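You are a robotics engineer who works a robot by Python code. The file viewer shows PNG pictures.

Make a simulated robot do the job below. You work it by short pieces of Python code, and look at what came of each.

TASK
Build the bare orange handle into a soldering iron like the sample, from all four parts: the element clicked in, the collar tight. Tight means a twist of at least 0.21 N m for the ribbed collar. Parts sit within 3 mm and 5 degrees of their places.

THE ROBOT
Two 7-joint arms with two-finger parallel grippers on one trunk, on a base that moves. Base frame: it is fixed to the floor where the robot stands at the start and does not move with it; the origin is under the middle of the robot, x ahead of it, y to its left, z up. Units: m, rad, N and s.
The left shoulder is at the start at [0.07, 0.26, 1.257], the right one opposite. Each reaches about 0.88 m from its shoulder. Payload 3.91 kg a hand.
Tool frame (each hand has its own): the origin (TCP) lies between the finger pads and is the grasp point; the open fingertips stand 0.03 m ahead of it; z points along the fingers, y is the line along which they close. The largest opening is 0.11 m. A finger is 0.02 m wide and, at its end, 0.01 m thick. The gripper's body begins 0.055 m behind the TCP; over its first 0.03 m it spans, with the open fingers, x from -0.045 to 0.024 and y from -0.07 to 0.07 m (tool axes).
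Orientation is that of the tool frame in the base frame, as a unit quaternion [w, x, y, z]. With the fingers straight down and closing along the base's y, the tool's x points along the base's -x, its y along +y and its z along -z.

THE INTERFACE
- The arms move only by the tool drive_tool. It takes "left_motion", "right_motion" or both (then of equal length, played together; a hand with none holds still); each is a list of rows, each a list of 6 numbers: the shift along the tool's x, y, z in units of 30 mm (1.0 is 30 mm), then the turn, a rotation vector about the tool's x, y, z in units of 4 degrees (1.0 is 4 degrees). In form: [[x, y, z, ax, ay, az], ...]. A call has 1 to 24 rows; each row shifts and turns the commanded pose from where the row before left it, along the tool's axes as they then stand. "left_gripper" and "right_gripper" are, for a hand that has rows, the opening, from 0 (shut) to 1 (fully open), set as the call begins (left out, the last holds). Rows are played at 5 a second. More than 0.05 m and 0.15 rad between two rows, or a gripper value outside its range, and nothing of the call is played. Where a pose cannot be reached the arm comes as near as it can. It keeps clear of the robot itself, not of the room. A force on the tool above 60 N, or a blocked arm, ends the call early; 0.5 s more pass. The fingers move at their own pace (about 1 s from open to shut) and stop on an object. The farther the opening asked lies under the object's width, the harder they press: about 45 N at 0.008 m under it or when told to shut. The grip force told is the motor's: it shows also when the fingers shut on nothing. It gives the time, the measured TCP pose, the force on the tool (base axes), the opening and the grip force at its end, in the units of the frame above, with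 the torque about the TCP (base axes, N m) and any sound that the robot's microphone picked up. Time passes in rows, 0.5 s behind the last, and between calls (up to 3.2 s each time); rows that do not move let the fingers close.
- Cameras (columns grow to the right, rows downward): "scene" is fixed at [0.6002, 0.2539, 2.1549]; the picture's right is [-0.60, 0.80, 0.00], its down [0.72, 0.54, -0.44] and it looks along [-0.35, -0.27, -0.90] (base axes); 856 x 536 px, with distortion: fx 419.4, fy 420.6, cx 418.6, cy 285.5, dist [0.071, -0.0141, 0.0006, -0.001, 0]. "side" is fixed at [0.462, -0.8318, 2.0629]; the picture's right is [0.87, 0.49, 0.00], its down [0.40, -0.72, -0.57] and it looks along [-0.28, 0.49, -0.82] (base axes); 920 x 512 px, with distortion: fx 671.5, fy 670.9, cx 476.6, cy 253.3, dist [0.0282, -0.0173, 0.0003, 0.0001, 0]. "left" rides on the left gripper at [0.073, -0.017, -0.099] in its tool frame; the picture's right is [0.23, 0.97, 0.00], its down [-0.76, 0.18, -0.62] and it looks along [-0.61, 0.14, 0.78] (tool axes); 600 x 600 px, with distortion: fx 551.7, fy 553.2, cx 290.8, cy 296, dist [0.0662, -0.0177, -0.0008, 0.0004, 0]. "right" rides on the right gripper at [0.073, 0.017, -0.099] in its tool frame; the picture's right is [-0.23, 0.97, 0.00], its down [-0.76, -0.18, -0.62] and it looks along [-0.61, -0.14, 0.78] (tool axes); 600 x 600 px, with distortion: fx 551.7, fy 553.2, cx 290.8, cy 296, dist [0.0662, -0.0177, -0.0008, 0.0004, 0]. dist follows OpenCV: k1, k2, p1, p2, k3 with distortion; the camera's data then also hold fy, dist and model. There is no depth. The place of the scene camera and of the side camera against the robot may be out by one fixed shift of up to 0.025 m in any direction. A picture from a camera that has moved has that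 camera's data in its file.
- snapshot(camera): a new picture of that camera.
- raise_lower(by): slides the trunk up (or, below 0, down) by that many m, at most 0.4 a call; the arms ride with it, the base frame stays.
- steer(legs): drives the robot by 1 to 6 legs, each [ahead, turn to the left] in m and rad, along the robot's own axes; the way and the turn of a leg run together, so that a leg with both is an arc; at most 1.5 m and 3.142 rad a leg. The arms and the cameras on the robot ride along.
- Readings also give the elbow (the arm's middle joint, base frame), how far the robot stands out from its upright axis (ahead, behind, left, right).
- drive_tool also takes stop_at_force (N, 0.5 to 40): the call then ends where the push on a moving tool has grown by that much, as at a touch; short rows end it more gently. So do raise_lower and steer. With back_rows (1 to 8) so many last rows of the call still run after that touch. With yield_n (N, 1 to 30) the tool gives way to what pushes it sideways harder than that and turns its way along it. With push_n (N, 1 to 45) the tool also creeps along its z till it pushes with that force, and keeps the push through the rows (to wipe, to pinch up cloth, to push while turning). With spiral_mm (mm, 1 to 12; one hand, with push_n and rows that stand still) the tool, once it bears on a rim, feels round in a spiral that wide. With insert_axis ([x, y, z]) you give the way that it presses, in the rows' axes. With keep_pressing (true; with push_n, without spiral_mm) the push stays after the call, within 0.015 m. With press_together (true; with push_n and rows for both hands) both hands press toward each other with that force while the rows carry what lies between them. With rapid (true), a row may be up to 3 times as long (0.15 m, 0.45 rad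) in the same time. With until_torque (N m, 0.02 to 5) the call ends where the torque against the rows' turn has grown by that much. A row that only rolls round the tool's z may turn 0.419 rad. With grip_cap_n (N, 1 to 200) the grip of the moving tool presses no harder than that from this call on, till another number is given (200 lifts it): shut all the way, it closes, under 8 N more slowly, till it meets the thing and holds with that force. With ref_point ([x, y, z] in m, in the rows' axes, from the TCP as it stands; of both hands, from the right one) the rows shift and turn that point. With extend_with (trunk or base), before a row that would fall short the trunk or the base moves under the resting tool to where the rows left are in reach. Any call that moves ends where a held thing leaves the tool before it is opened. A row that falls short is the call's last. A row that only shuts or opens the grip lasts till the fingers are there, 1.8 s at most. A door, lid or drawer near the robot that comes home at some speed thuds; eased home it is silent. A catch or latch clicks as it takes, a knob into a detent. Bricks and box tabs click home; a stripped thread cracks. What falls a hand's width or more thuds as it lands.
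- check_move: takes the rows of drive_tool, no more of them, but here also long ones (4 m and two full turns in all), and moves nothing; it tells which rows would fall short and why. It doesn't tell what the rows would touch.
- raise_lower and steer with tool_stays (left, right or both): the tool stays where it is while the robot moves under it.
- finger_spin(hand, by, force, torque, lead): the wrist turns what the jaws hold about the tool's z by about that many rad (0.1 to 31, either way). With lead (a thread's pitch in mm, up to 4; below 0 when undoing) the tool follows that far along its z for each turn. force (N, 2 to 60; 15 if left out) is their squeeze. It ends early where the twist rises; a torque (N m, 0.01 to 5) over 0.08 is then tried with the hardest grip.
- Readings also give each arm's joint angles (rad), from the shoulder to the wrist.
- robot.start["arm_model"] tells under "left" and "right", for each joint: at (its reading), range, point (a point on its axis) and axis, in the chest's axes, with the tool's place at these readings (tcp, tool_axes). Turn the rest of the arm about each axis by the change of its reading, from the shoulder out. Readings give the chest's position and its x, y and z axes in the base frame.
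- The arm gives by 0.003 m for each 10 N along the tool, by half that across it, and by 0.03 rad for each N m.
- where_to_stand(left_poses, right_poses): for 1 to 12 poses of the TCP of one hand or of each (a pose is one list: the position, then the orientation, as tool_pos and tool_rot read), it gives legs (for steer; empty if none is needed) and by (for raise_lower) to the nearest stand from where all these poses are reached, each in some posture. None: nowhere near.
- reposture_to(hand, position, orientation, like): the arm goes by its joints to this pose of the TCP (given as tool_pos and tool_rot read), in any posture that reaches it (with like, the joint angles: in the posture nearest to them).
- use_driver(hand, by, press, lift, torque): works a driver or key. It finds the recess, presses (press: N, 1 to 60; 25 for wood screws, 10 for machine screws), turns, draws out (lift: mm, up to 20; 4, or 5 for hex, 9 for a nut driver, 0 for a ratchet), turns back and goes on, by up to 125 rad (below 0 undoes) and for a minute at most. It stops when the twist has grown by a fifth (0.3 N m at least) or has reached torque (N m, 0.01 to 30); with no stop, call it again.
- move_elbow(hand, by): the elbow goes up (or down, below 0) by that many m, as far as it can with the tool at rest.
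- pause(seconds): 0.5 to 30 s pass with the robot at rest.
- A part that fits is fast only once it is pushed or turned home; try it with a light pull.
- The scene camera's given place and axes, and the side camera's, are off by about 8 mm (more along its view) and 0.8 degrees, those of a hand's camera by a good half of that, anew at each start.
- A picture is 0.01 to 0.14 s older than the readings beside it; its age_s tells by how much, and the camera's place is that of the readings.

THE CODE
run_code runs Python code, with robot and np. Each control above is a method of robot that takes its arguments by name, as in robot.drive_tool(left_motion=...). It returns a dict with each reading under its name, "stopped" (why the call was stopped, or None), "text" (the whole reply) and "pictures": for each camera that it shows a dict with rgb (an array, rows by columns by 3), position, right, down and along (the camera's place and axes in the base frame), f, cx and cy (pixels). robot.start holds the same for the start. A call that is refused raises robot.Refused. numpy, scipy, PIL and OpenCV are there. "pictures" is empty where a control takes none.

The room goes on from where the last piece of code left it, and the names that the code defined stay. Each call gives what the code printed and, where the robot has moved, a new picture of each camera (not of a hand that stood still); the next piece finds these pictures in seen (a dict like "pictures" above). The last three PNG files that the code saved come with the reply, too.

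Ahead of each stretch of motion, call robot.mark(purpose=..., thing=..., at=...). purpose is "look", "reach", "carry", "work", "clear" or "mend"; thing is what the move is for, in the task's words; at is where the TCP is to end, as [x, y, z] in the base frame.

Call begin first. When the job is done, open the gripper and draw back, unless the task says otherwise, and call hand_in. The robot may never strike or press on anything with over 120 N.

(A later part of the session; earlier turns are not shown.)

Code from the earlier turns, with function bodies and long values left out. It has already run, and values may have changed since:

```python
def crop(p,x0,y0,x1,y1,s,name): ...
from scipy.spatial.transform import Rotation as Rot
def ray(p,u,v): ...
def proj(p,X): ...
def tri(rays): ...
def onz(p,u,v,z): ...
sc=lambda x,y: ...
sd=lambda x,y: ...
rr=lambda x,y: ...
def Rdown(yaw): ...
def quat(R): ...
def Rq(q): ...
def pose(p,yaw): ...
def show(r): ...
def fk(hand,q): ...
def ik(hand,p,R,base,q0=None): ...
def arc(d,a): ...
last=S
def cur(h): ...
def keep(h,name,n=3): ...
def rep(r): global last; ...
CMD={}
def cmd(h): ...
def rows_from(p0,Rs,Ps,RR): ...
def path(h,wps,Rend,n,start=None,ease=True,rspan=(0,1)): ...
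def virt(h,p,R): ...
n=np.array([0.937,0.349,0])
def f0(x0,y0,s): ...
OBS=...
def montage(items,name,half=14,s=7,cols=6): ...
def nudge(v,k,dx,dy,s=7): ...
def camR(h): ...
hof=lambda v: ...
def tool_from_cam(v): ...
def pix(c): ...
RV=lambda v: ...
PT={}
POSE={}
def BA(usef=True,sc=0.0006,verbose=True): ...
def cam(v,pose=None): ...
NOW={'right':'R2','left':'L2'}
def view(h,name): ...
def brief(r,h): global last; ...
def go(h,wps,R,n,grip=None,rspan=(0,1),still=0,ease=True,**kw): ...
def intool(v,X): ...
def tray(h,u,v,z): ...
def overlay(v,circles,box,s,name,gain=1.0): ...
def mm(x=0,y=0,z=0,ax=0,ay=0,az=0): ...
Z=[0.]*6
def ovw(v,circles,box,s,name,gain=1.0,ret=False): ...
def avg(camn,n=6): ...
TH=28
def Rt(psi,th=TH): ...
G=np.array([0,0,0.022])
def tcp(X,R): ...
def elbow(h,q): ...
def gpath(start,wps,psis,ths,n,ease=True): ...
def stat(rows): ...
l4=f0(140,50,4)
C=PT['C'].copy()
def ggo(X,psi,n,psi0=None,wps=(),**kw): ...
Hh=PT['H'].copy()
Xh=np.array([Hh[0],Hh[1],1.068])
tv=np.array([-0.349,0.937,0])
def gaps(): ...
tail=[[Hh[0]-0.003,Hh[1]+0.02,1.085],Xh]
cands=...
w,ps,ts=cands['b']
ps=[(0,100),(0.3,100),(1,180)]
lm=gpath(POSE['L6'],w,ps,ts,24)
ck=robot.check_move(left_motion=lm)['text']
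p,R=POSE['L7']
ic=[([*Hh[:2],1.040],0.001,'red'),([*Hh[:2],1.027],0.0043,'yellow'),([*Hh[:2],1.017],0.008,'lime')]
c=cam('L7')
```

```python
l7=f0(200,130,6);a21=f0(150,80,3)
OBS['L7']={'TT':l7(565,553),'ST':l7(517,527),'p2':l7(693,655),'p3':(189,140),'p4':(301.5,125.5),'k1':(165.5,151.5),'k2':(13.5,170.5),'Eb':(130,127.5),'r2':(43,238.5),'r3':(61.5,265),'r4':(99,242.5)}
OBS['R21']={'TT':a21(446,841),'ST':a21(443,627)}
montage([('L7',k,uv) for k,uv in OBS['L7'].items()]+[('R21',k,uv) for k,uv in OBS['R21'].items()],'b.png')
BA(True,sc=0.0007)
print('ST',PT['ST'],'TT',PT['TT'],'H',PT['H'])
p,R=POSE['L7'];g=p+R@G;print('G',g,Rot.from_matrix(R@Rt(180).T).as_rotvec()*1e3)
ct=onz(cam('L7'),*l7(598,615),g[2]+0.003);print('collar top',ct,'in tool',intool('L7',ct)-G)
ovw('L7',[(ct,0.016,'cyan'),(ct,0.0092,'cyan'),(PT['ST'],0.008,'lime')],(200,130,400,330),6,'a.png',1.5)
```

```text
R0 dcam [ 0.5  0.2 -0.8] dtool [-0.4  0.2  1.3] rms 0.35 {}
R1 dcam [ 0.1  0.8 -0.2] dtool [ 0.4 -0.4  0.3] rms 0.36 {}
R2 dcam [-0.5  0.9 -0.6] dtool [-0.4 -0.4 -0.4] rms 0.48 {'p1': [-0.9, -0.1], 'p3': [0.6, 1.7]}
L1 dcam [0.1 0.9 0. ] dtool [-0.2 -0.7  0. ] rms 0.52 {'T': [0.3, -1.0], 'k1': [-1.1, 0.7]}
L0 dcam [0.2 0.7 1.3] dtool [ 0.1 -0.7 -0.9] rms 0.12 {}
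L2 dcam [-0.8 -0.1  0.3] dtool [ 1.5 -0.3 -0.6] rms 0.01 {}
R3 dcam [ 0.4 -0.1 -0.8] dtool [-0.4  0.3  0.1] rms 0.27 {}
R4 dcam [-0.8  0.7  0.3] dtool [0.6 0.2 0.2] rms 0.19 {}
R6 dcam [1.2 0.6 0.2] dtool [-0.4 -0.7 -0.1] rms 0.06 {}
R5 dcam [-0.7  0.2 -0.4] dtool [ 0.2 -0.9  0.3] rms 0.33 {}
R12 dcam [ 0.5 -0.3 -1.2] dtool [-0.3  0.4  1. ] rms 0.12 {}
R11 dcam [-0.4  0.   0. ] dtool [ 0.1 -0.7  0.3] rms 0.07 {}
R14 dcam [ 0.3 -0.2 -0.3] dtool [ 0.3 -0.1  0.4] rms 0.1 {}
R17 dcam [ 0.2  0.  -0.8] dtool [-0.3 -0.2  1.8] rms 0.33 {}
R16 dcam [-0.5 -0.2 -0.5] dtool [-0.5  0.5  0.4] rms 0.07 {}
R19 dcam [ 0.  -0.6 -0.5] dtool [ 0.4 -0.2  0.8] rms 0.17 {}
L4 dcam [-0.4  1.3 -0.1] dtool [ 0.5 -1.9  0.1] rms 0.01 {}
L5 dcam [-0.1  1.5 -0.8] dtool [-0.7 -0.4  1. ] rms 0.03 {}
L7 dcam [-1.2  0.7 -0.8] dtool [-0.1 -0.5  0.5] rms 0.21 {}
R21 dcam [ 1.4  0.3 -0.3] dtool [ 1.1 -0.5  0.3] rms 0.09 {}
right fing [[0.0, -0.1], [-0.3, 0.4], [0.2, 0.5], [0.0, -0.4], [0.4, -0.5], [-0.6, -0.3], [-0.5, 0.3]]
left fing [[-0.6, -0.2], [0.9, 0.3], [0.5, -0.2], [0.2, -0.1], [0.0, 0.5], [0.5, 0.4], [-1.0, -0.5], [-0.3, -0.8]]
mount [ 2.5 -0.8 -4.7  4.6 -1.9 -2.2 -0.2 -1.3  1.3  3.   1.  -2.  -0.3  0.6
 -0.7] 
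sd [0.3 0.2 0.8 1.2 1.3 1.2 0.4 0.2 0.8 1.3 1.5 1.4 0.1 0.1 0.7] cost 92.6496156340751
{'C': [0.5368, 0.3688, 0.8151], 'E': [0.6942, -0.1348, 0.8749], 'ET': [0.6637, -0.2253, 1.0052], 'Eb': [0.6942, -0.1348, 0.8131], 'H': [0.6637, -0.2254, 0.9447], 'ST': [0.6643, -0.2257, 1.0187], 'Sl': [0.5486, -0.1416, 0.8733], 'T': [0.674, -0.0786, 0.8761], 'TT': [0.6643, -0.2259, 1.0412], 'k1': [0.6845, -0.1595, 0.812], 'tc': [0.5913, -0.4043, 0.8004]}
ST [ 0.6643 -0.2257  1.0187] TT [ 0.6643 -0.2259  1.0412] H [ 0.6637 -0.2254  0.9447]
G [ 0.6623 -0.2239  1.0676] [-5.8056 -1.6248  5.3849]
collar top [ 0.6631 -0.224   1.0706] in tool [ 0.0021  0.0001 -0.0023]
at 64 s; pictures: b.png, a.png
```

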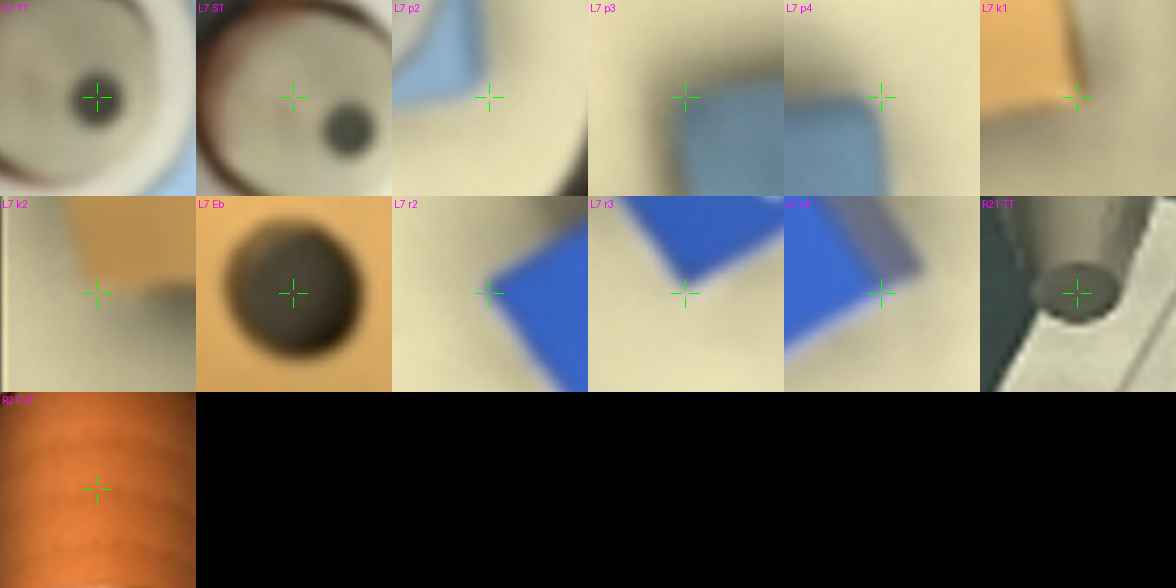

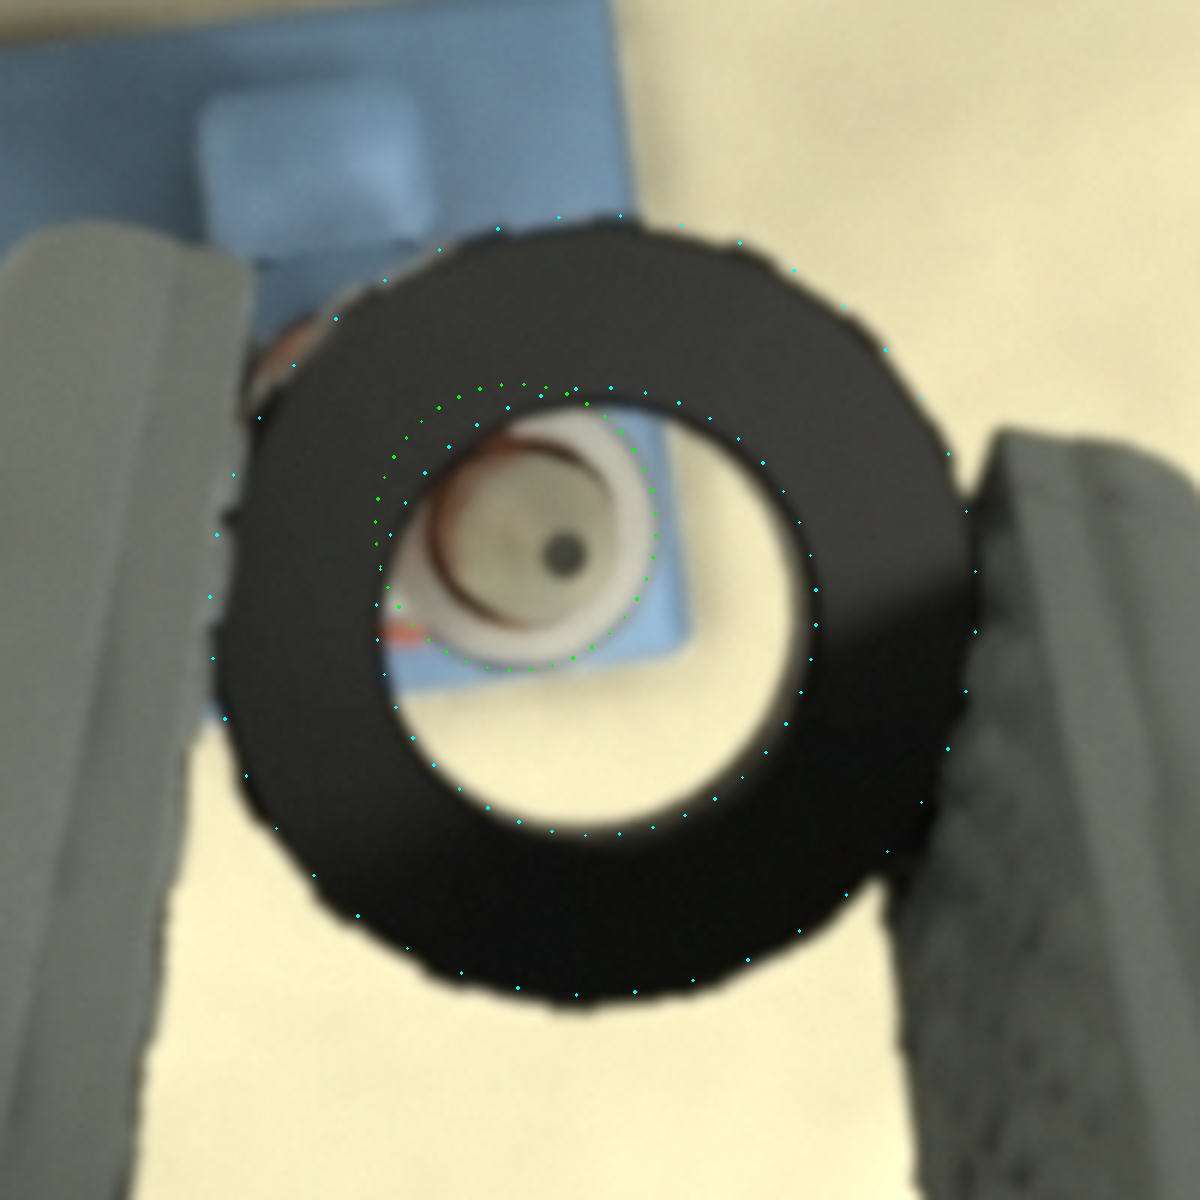

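```python
G=np.array([0.0005,0.0001,0.0223])
p,R=POSE['L7'];g=p+R@G;print(g)
A=np.array([0.6642,-0.2256])
dz=np.cumsum([5,9,10,10,10,3,3,3,10,10,10,10,10,3,2.5,2.5,2.5,2.5,2.5,2.5])/1e3
fr=np.clip(dz/0.03,0,1);err=Rot.from_matrix(R@Rt(180).T).as_rotvec()
RR=[RV(err*(1-0.8*f))@Rt(180) for f in fr]
Ps=[tcp([*(g[:2]+(A-g[:2])*f),g[2]-d],Rr) for f,d,Rr in zip(fr,dz,RR)]
rows=rows_from(p,R,Ps,RR)
ck=robot.check_move(left_motion=rows)['text'];assert 'every row' in ck,ck
robot.mark(purpose='carry',thing='collar',at=tcp([*A,0.954],Rt(180)).tolist())
CMD['left']=(tcp([*A,0.954],Rt(180)),Rt(180))
brief(robot.drive_tool(left_motion=rows,stop_at_force=4),'left')
L8=view('left','L8');p,R=POSE['L8'];print('G',p+R@G)
ovw('L8',[],(180,130,480,430),4,'a.png',1.5)
def sideview(name='b.png'):
    s=avg('side',4);s['rgb']=np.clip(s['rgb']*1.5,0,255);crop(s,700,380,800,480,10,name);return s
SD8=sideview()
```

```text
[ 0.6629 -0.224   1.0675]
time_s: 67.3
left_tool_pos: [0.6522, -0.2272, 1.0374]
left_tool_rot: [-0.001, 0.97, -0.001, 0.242]
left_force: [-0.1, 0.1, 0.4]
left_torque: [-0.05, -0.02, 0.0]
left_finger_gap: 0.0308
left_grip_force: 16.8
left_joint angles: [2.018, -0.36, -2.072, 1.571, -1.201, 0.017, 0.6]
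left_elbow: [0.5693, -0.0303, 1.3936]
left joints allow a turn about the tool's z of: [0.349, -2.443]
chest position: [0.1695, -0.0234, 1.2561]
stopped in row 9 (left hand): the force on the tool changed by as much as was asked; the commanded pose now lies on the row's line, as far along as the tool got
L8 pose [ 0.6533 -0.2276  1.0372] | cam-cmd [ 0.8 -2.3 63.6] tool-cmd [-1.1 -1.7 63.9] rot mrad [-0.  -2.   0.3] [ 2.4 -0.3 -1.5]
G [ 0.6643 -0.2277  1.0178]
at 67 s; pictures: scene, left, side, a.png, b.png
```

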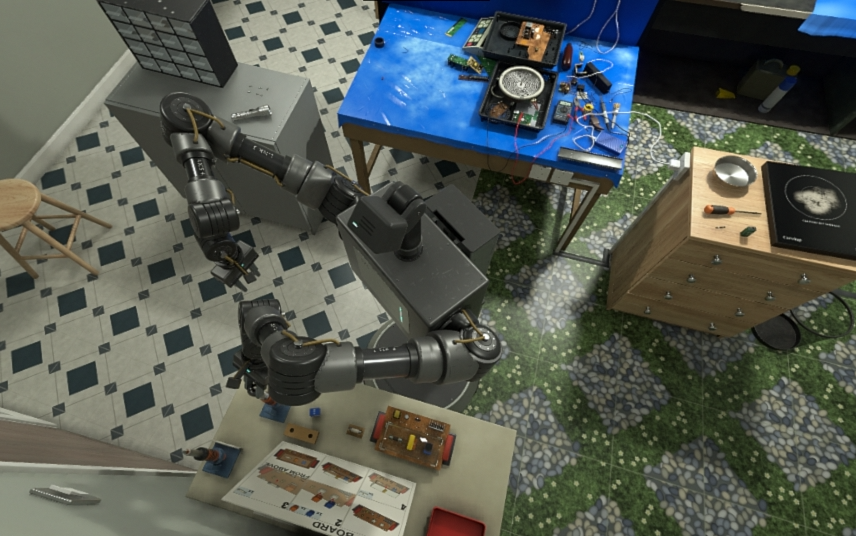

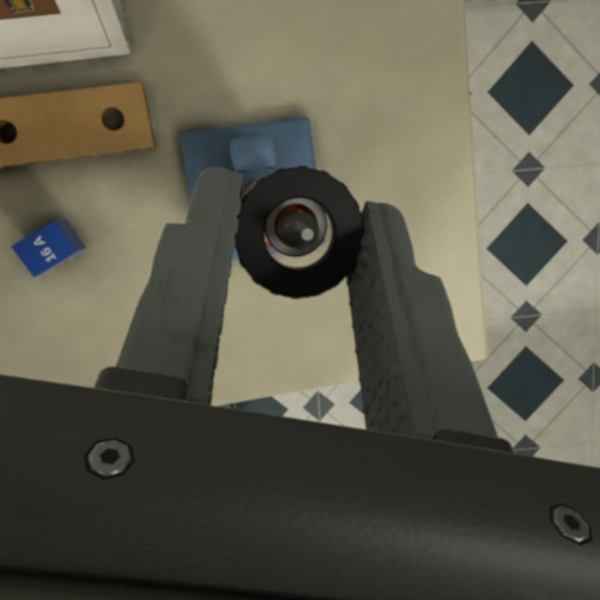

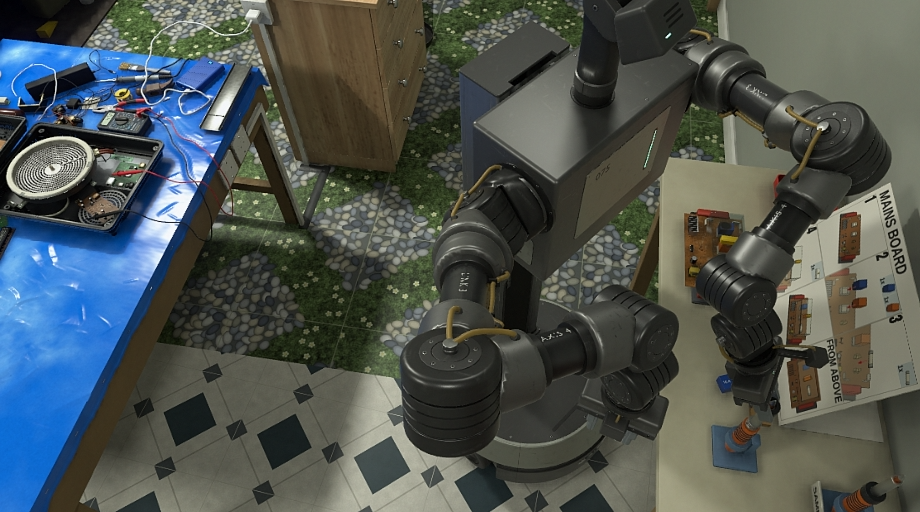

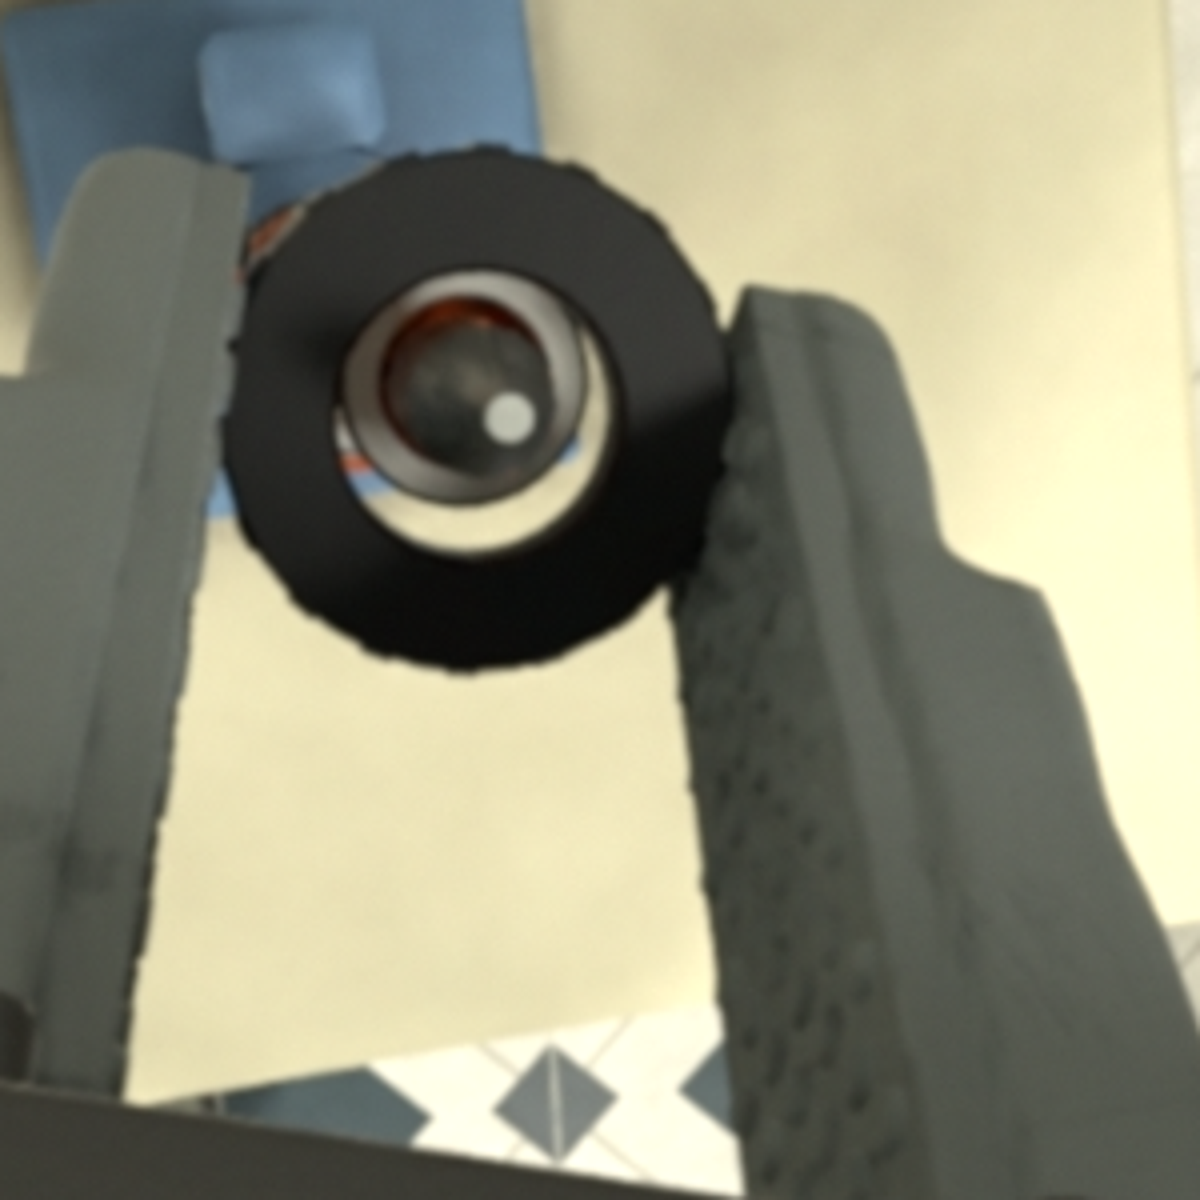

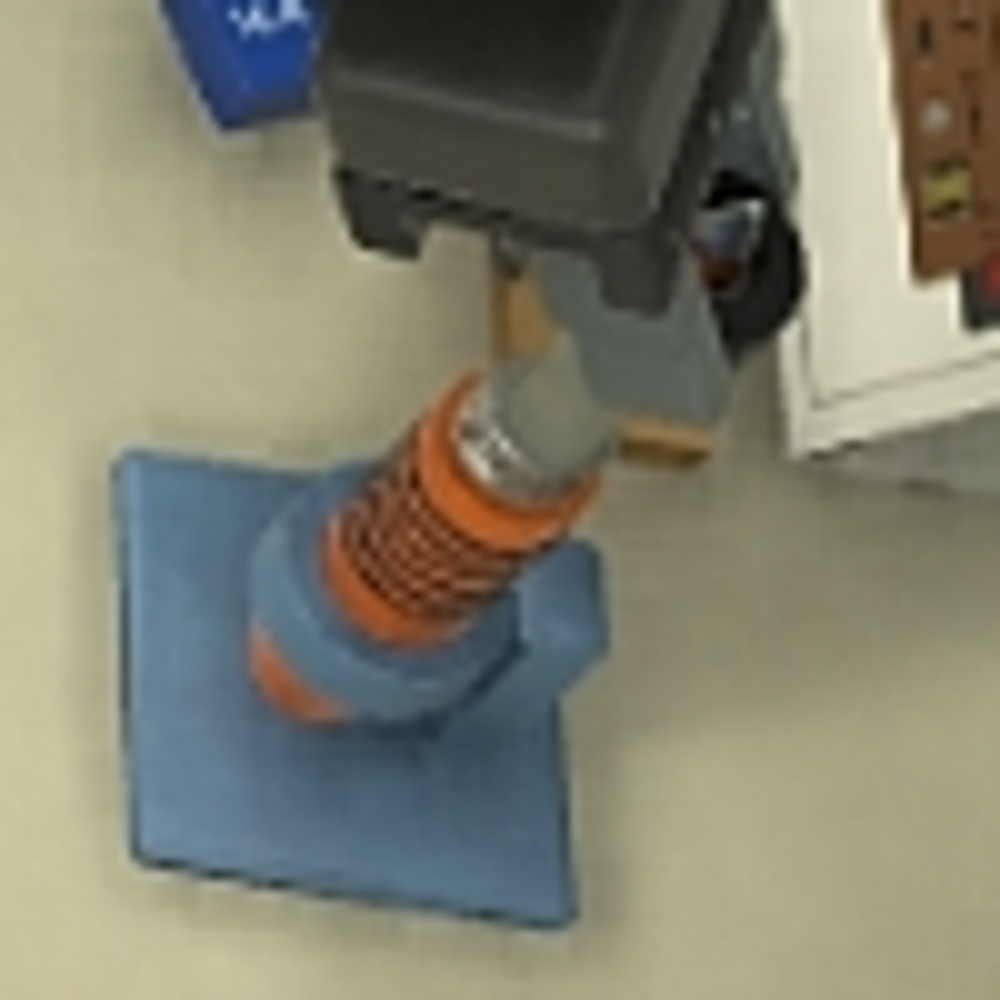

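```python
l8=f0(180,130,4);c=cam('L8');p,R=POSE['L8'];g=p+R@G
s_=onz(c,*l8(464,385),g[2]);c_=onz(c,*l8(478,412),g[2]+0.003);print(s_,c_,(s_-c_)*1e3)
d=(s_-c_)[:2]*0.85
def brow(R,dx,dy,dz): return [*map(float,R.T@np.array([dx,dy,dz])/0.03),0.,0.,0.]
rows=[brow(R,*d,0.0003),brow(R,0,0,-0.001),brow(R,0,0,-0.003),brow(R,0,0,-0.005)]+[brow(R,0,0,-0.009)]*5+[brow(R,0,0,-0.0025)]*7
ck=robot.check_move(left_motion=rows)['text'];assert 'every row' in ck,ck
robot.mark(purpose='carry',thing='collar',at=tcp([*A,0.954],Rt(180)).tolist())
brief(robot.drive_tool(left_motion=rows,stop_at_force=5),'left')
L9=view('left','L9');p,R=POSE['L9'];print('G',p+R@G)
ovw('L9',[],(180,130,480,430),4,'a.png',1.5)
SD9=sideview()
```

```text
[ 0.6657 -0.2269  1.0178] [ 0.6644 -0.2277  1.0208] [ 1.3265  0.8257 -3.    ]
time_s: 72.0
left_tool_pos: [0.6535, -0.2262, 0.972]
left_tool_rot: [0.001, 0.97, 0.0, 0.242]
left_force: [-1.9, -0.1, -0.6]
left_torque: [-0.11, 0.04, 0.01]
left_finger_gap: 0.0308
left_grip_force: 17.3
left_joint angles: [1.841, -0.37, -2.114, 1.515, -1.211, -0.126, 0.585]
left_elbow: [0.5869, -0.0374, 1.3321]
left joints allow a turn about the tool's z of: [3.491, -2.443]
chest position: [0.1688, -0.023, 1.2573]
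stopped in row 16 (left hand): the force on the tool changed by as much as was asked; the commanded pose now lies on the row's line, as far along as the tool got
L9 pose [ 0.6533 -0.2264  0.9714] | cam-cmd [-0.1 -1.  -2.4] tool-cmd [ 0.2 -0.7 -1.5] rot mrad [-2.8 -0.6 -2.1] [-1.9 -0.3 -0.5]
G [ 0.6642 -0.2265  0.952 ]
at 72 s; pictures: scene, left, side, a.png, b.png
```

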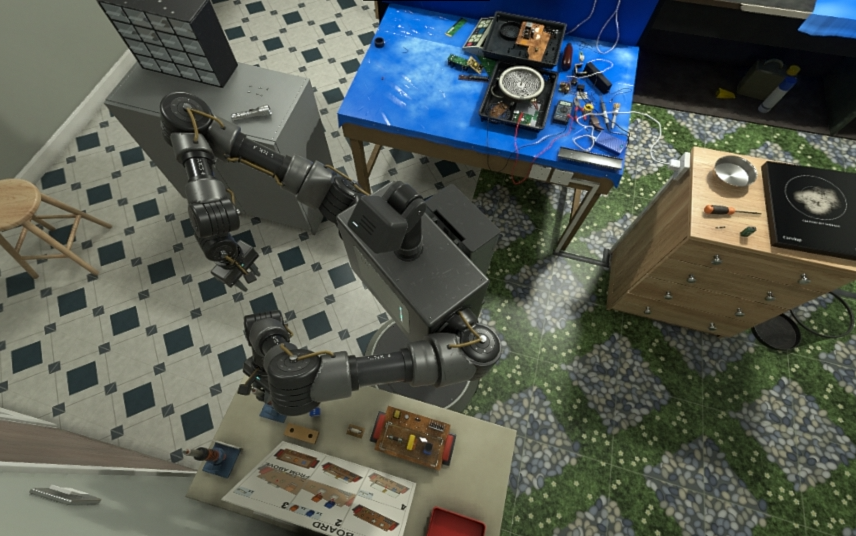

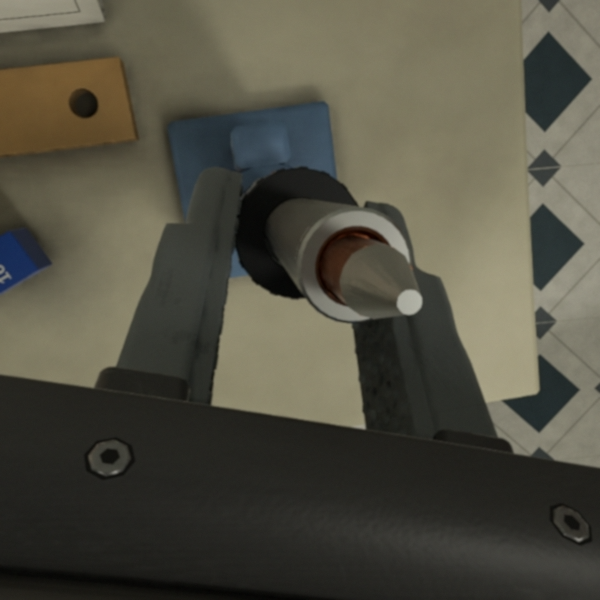

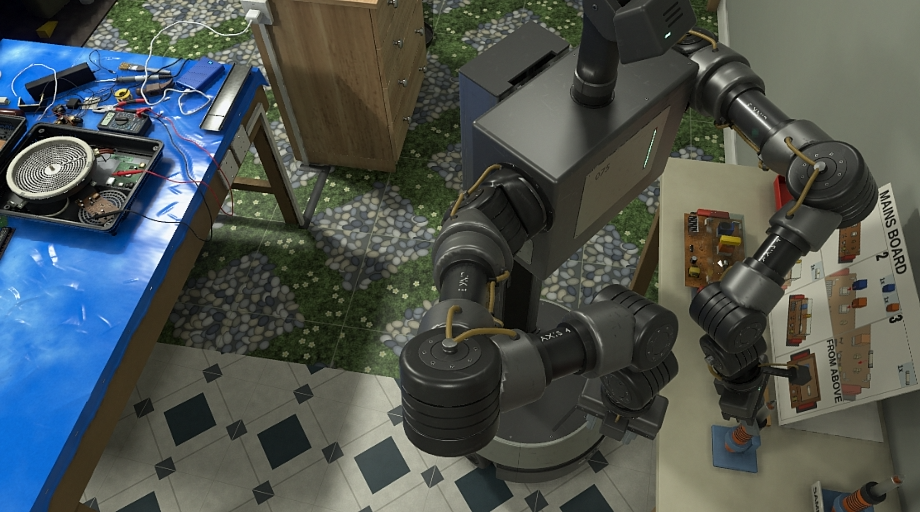

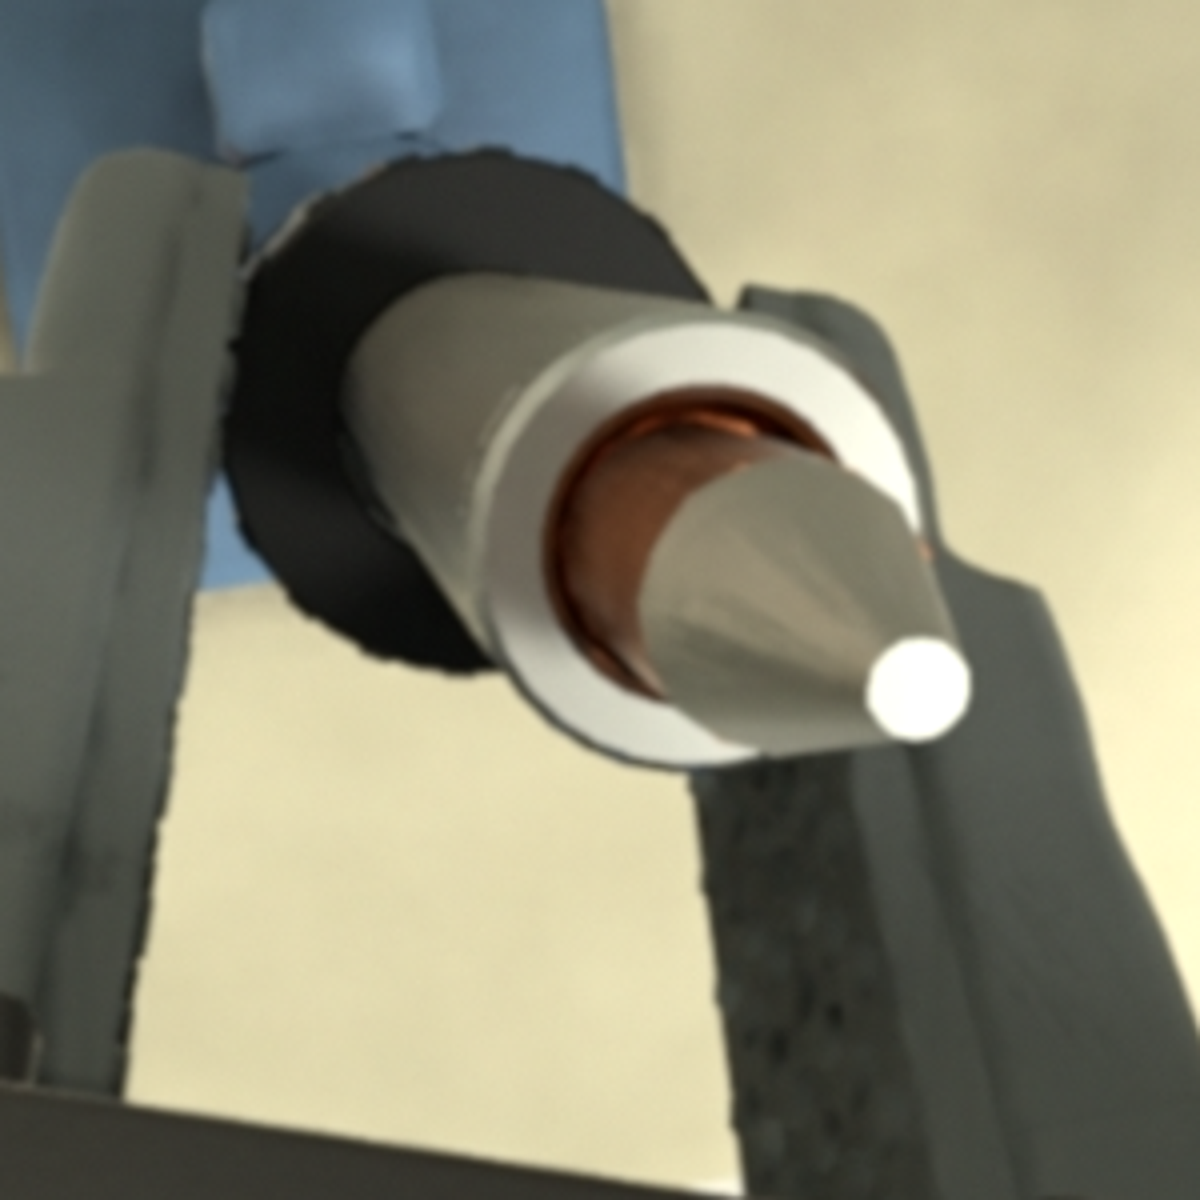

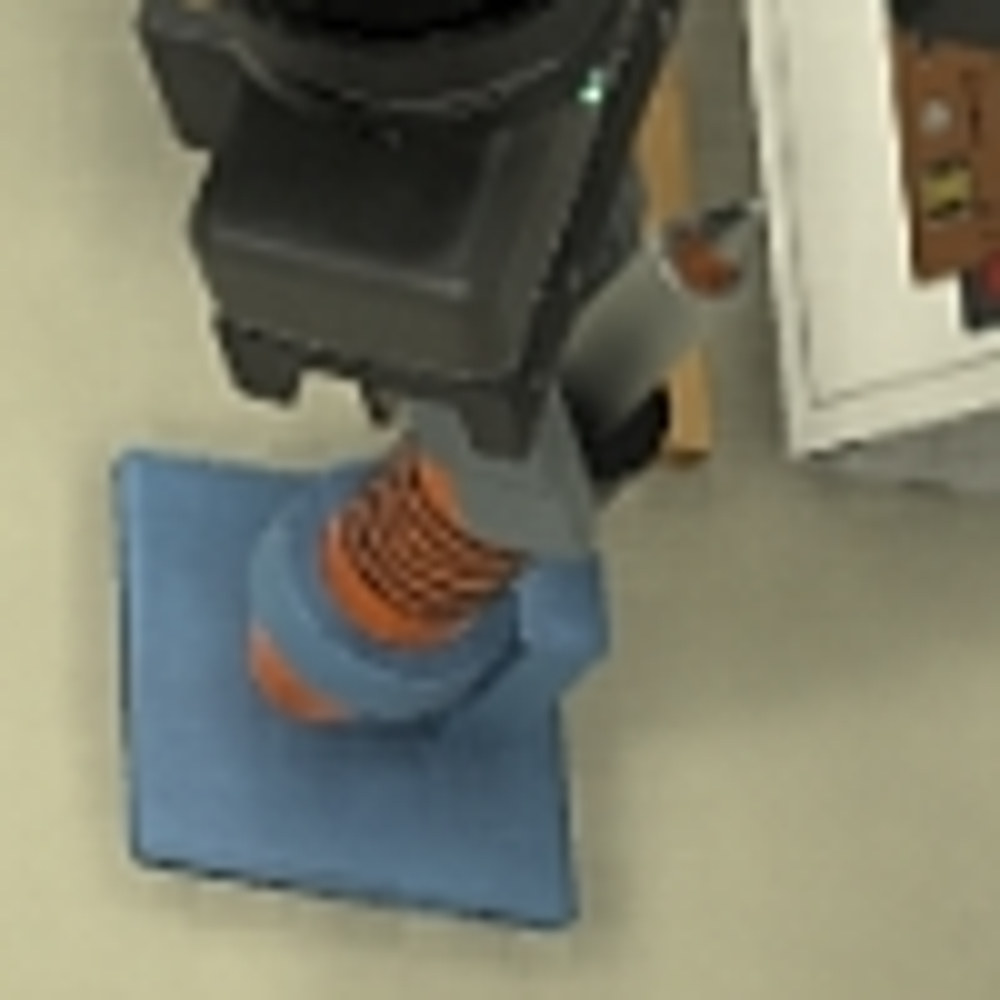

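```python
def swing(total,n,dz=0,R=None,pre=0,ramp=(0.45,0.85),dxy=(0,0)):
    R=POSE[NOW['left']][1] if R is None else R
    up=R.T@np.array([0,0,1.]);wt=np.ones(n)
    for i,x in enumerate(ramp):wt[i]=x;wt[-1-i]=x
    wt/=wt.sum();rows=[];Rc=R
    for i,x in enumerate(wt):
        s=Rc.T@np.array([dxy[0]*x,dxy[1]*x,dz*x+(pre if i==0 else 0)])
        rows.append([*map(float,s/0.03),*map(float,up*total*x/4)]);Rc=Rc@RV(up*np.radians(total*x))
    return rows
def psi_of(R): return np.degrees(np.arctan2(-R[0,1],R[1,1])+np.pi/2)%360-90
def state(name):
    v=view('left',name);p,R=POSE[name];g=p+R@G;ps=psi_of(R)
    F=np.array(last['left_force']);Tq=np.array(last['left_torque'])+np.cross(p-g,F)
    print('G',g,'psi',round(ps,1),'tilt mrad',(Rot.from_matrix(R@Rt(ps).T).as_rotvec()*1e3).round(1),'torque about collar',Tq.round(3));return v
rows=swing(-180,24,dz=-0.0011,pre=-0.0008)
print(stat(rows));ck=robot.check_move(left_motion=rows,ref_point=G.tolist())['text'];assert 'every row' in ck,ck
CMD['left']=(tcp([*A,0.951],Rt(0)),Rt(0))
robot.mark(purpose='work',thing='collar',at=CMD['left'][0].tolist())
brief(robot.drive_tool(left_motion=rows,ref_point=G.tolist(),until_torque=0.25),'left')
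L10=state('L10')
ovw('L10',[],(180,130,480,430),4,'a.png',1.5)
SD10=sideview()
```

```text
(np.float64(0.0008), np.float64(0.139))
time_s: 77.1
left_tool_pos: [0.675, -0.2263, 0.9703]
left_tool_rot: [-0.244, 0.002, 0.97, 0.005]
left_force: [-2.4, -0.5, -0.9]
left_torque: [0.03, -0.01, 0.02]
left_finger_gap: 0.031
left_grip_force: 16.8
left_joint angles: [1.761, -0.347, -2.58, 0.876, -0.463, 1.241, -2.744]
left_elbow: [0.602, -0.0251, 1.3001]
left joints allow a turn about the tool's z of: [0.175, -6.109]
chest position: [0.1694, -0.0227, 1.2565]
L10 pose [ 0.6752 -0.2262  0.9701] | cam-cmd [ 0.3 -0.4 -0.5] tool-cmd [-0.1 -0.6 -0.2] rot mrad [ 9.2  3.6 -4.4] [ 8.7  4.2 -6.3]
G [ 0.6643 -0.2258  0.9507] psi -0.3 tilt mrad [9.  3.8 0. ] torque about collar [ 0.04  -0.047  0.014]
at 77 s; pictures: scene, left, side, a.png, b.png
```

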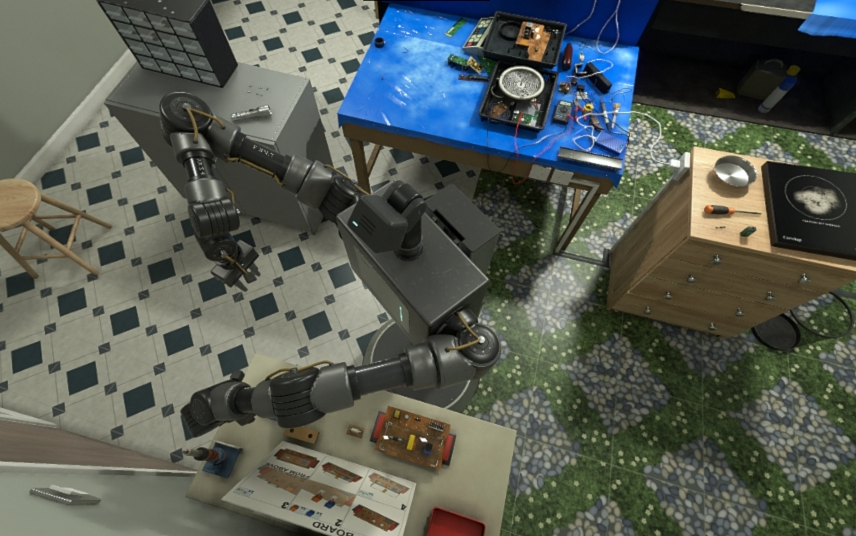

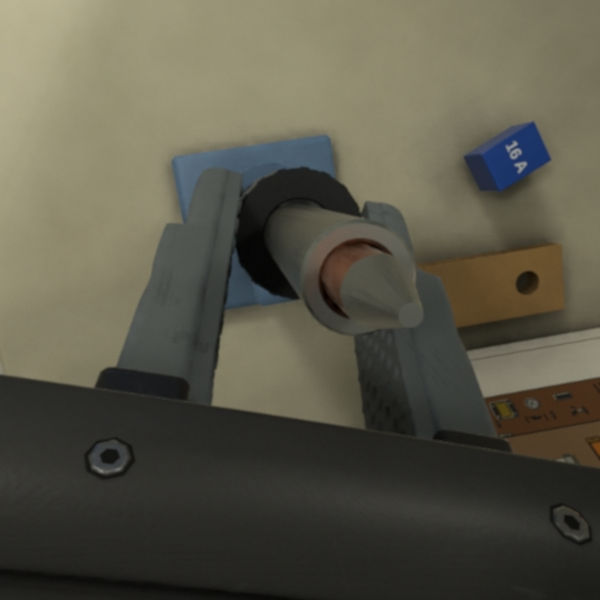

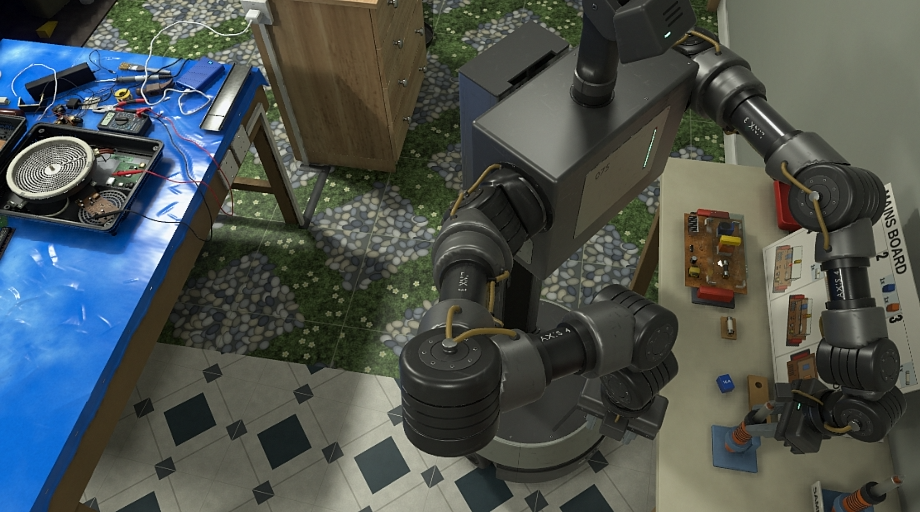

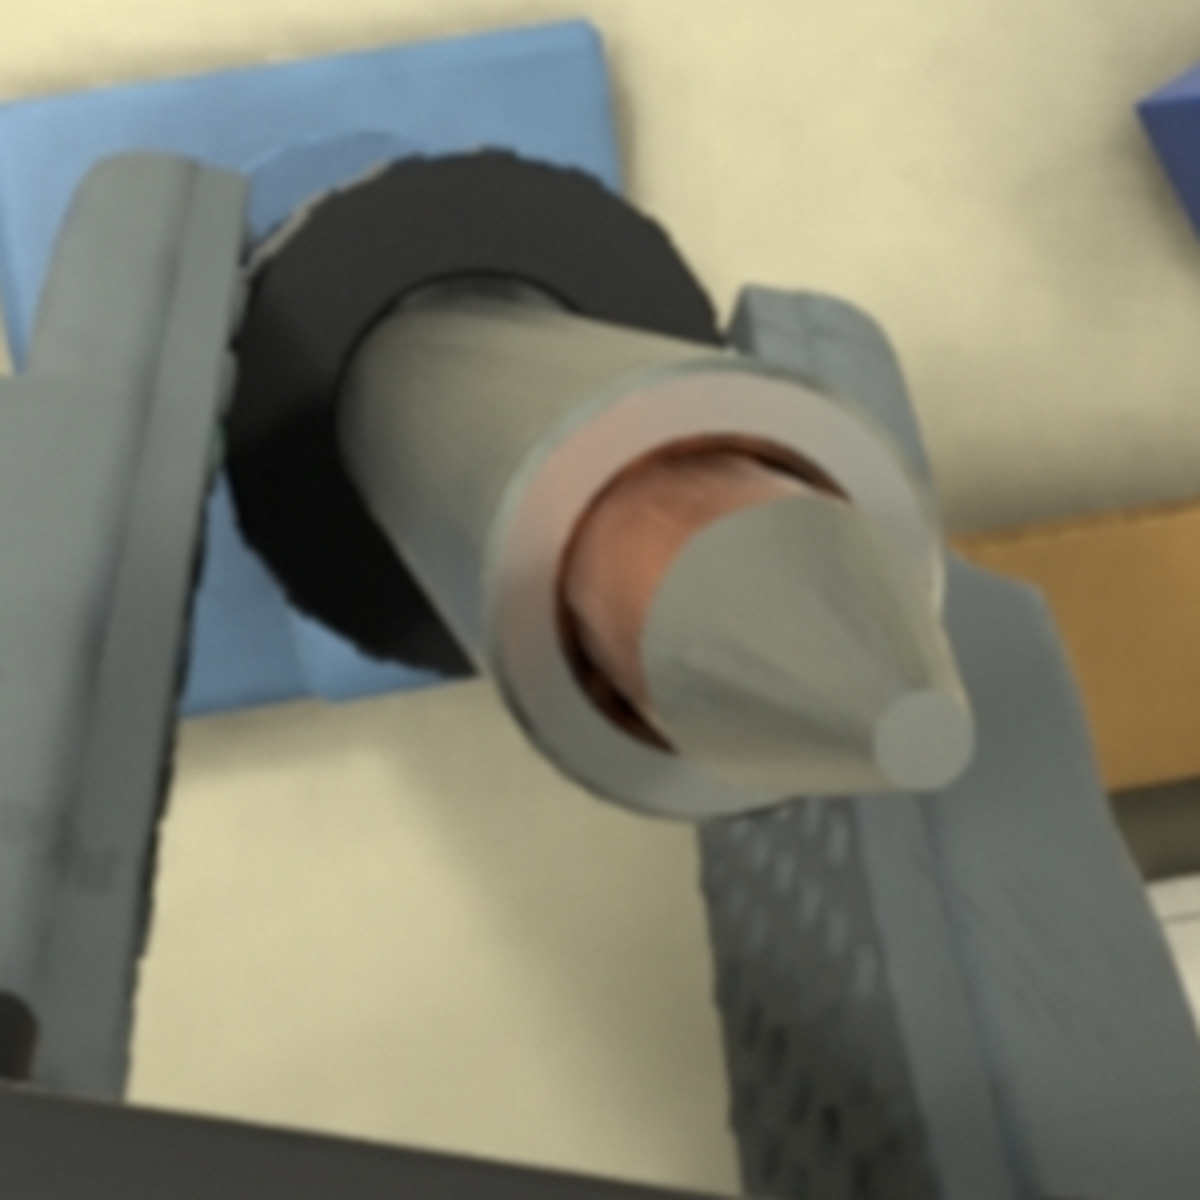

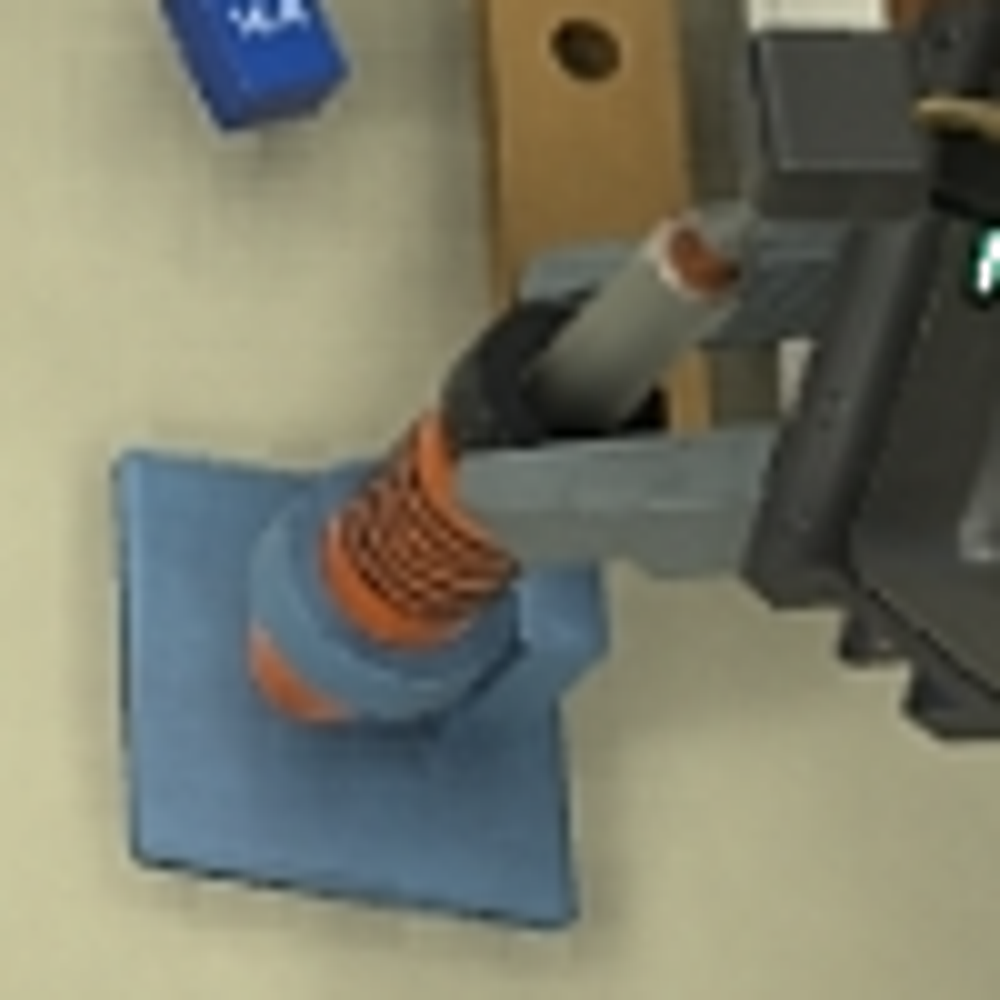

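```python
RS=POSE['L9'][1]
back=[Z]+swing(180,23,R=RS);print(stat(back))
ck=robot.check_move(left_motion=back,ref_point=G.tolist())['text'];assert 'every row' in ck,ck
CMD['left']=(tcp([*A,0.9507],Rt(180)),Rt(180))
robot.mark(purpose='work',thing='collar',at=CMD['left'][0].tolist())
brief(robot.drive_tool(left_motion=back,ref_point=G.tolist(),left_gripper=0.42),'left')
L11=state('L11')
ovw('L11',[],(180,130,480,430),4,'a.png',1.5)
```

```text
(np.float64(0.0), np.float64(0.145))
time_s: 82.7
left_tool_pos: [0.654, -0.2258, 0.9723]
left_tool_rot: [-0.003, 0.97, 0.001, 0.242]
left_force: [0.1, -0.7, -0.6]
left_torque: [0.0, 0.01, 0.01]
left_finger_gap: 0.0467
left_grip_force: 0.1
left_joint angles: [1.785, -0.347, -2.04, 1.485, -1.3, -0.175, 0.543]
left_elbow: [0.5942, -0.0324, 1.3157]
left joints allow a turn about the tool's z of: [3.491, -2.443]
chest position: [0.1689, -0.0226, 1.2566]
L11 pose [ 0.655  -0.2256  0.971 ] | cam-cmd [ 2.4 -0.  -0. ] tool-cmd [ 0.7 -0.3  2.1] rot mrad [ 3.2 -2.6  2.3] [ 5.3 -0.3  3.4]
G [ 0.6659 -0.2256  0.9516] psi 180.2 tilt mrad [ 4.1 -1.7 -0. ] torque about collar [0.014 0.005 0.018]
at 83 s; pictures: scene, left, side, a.png
```

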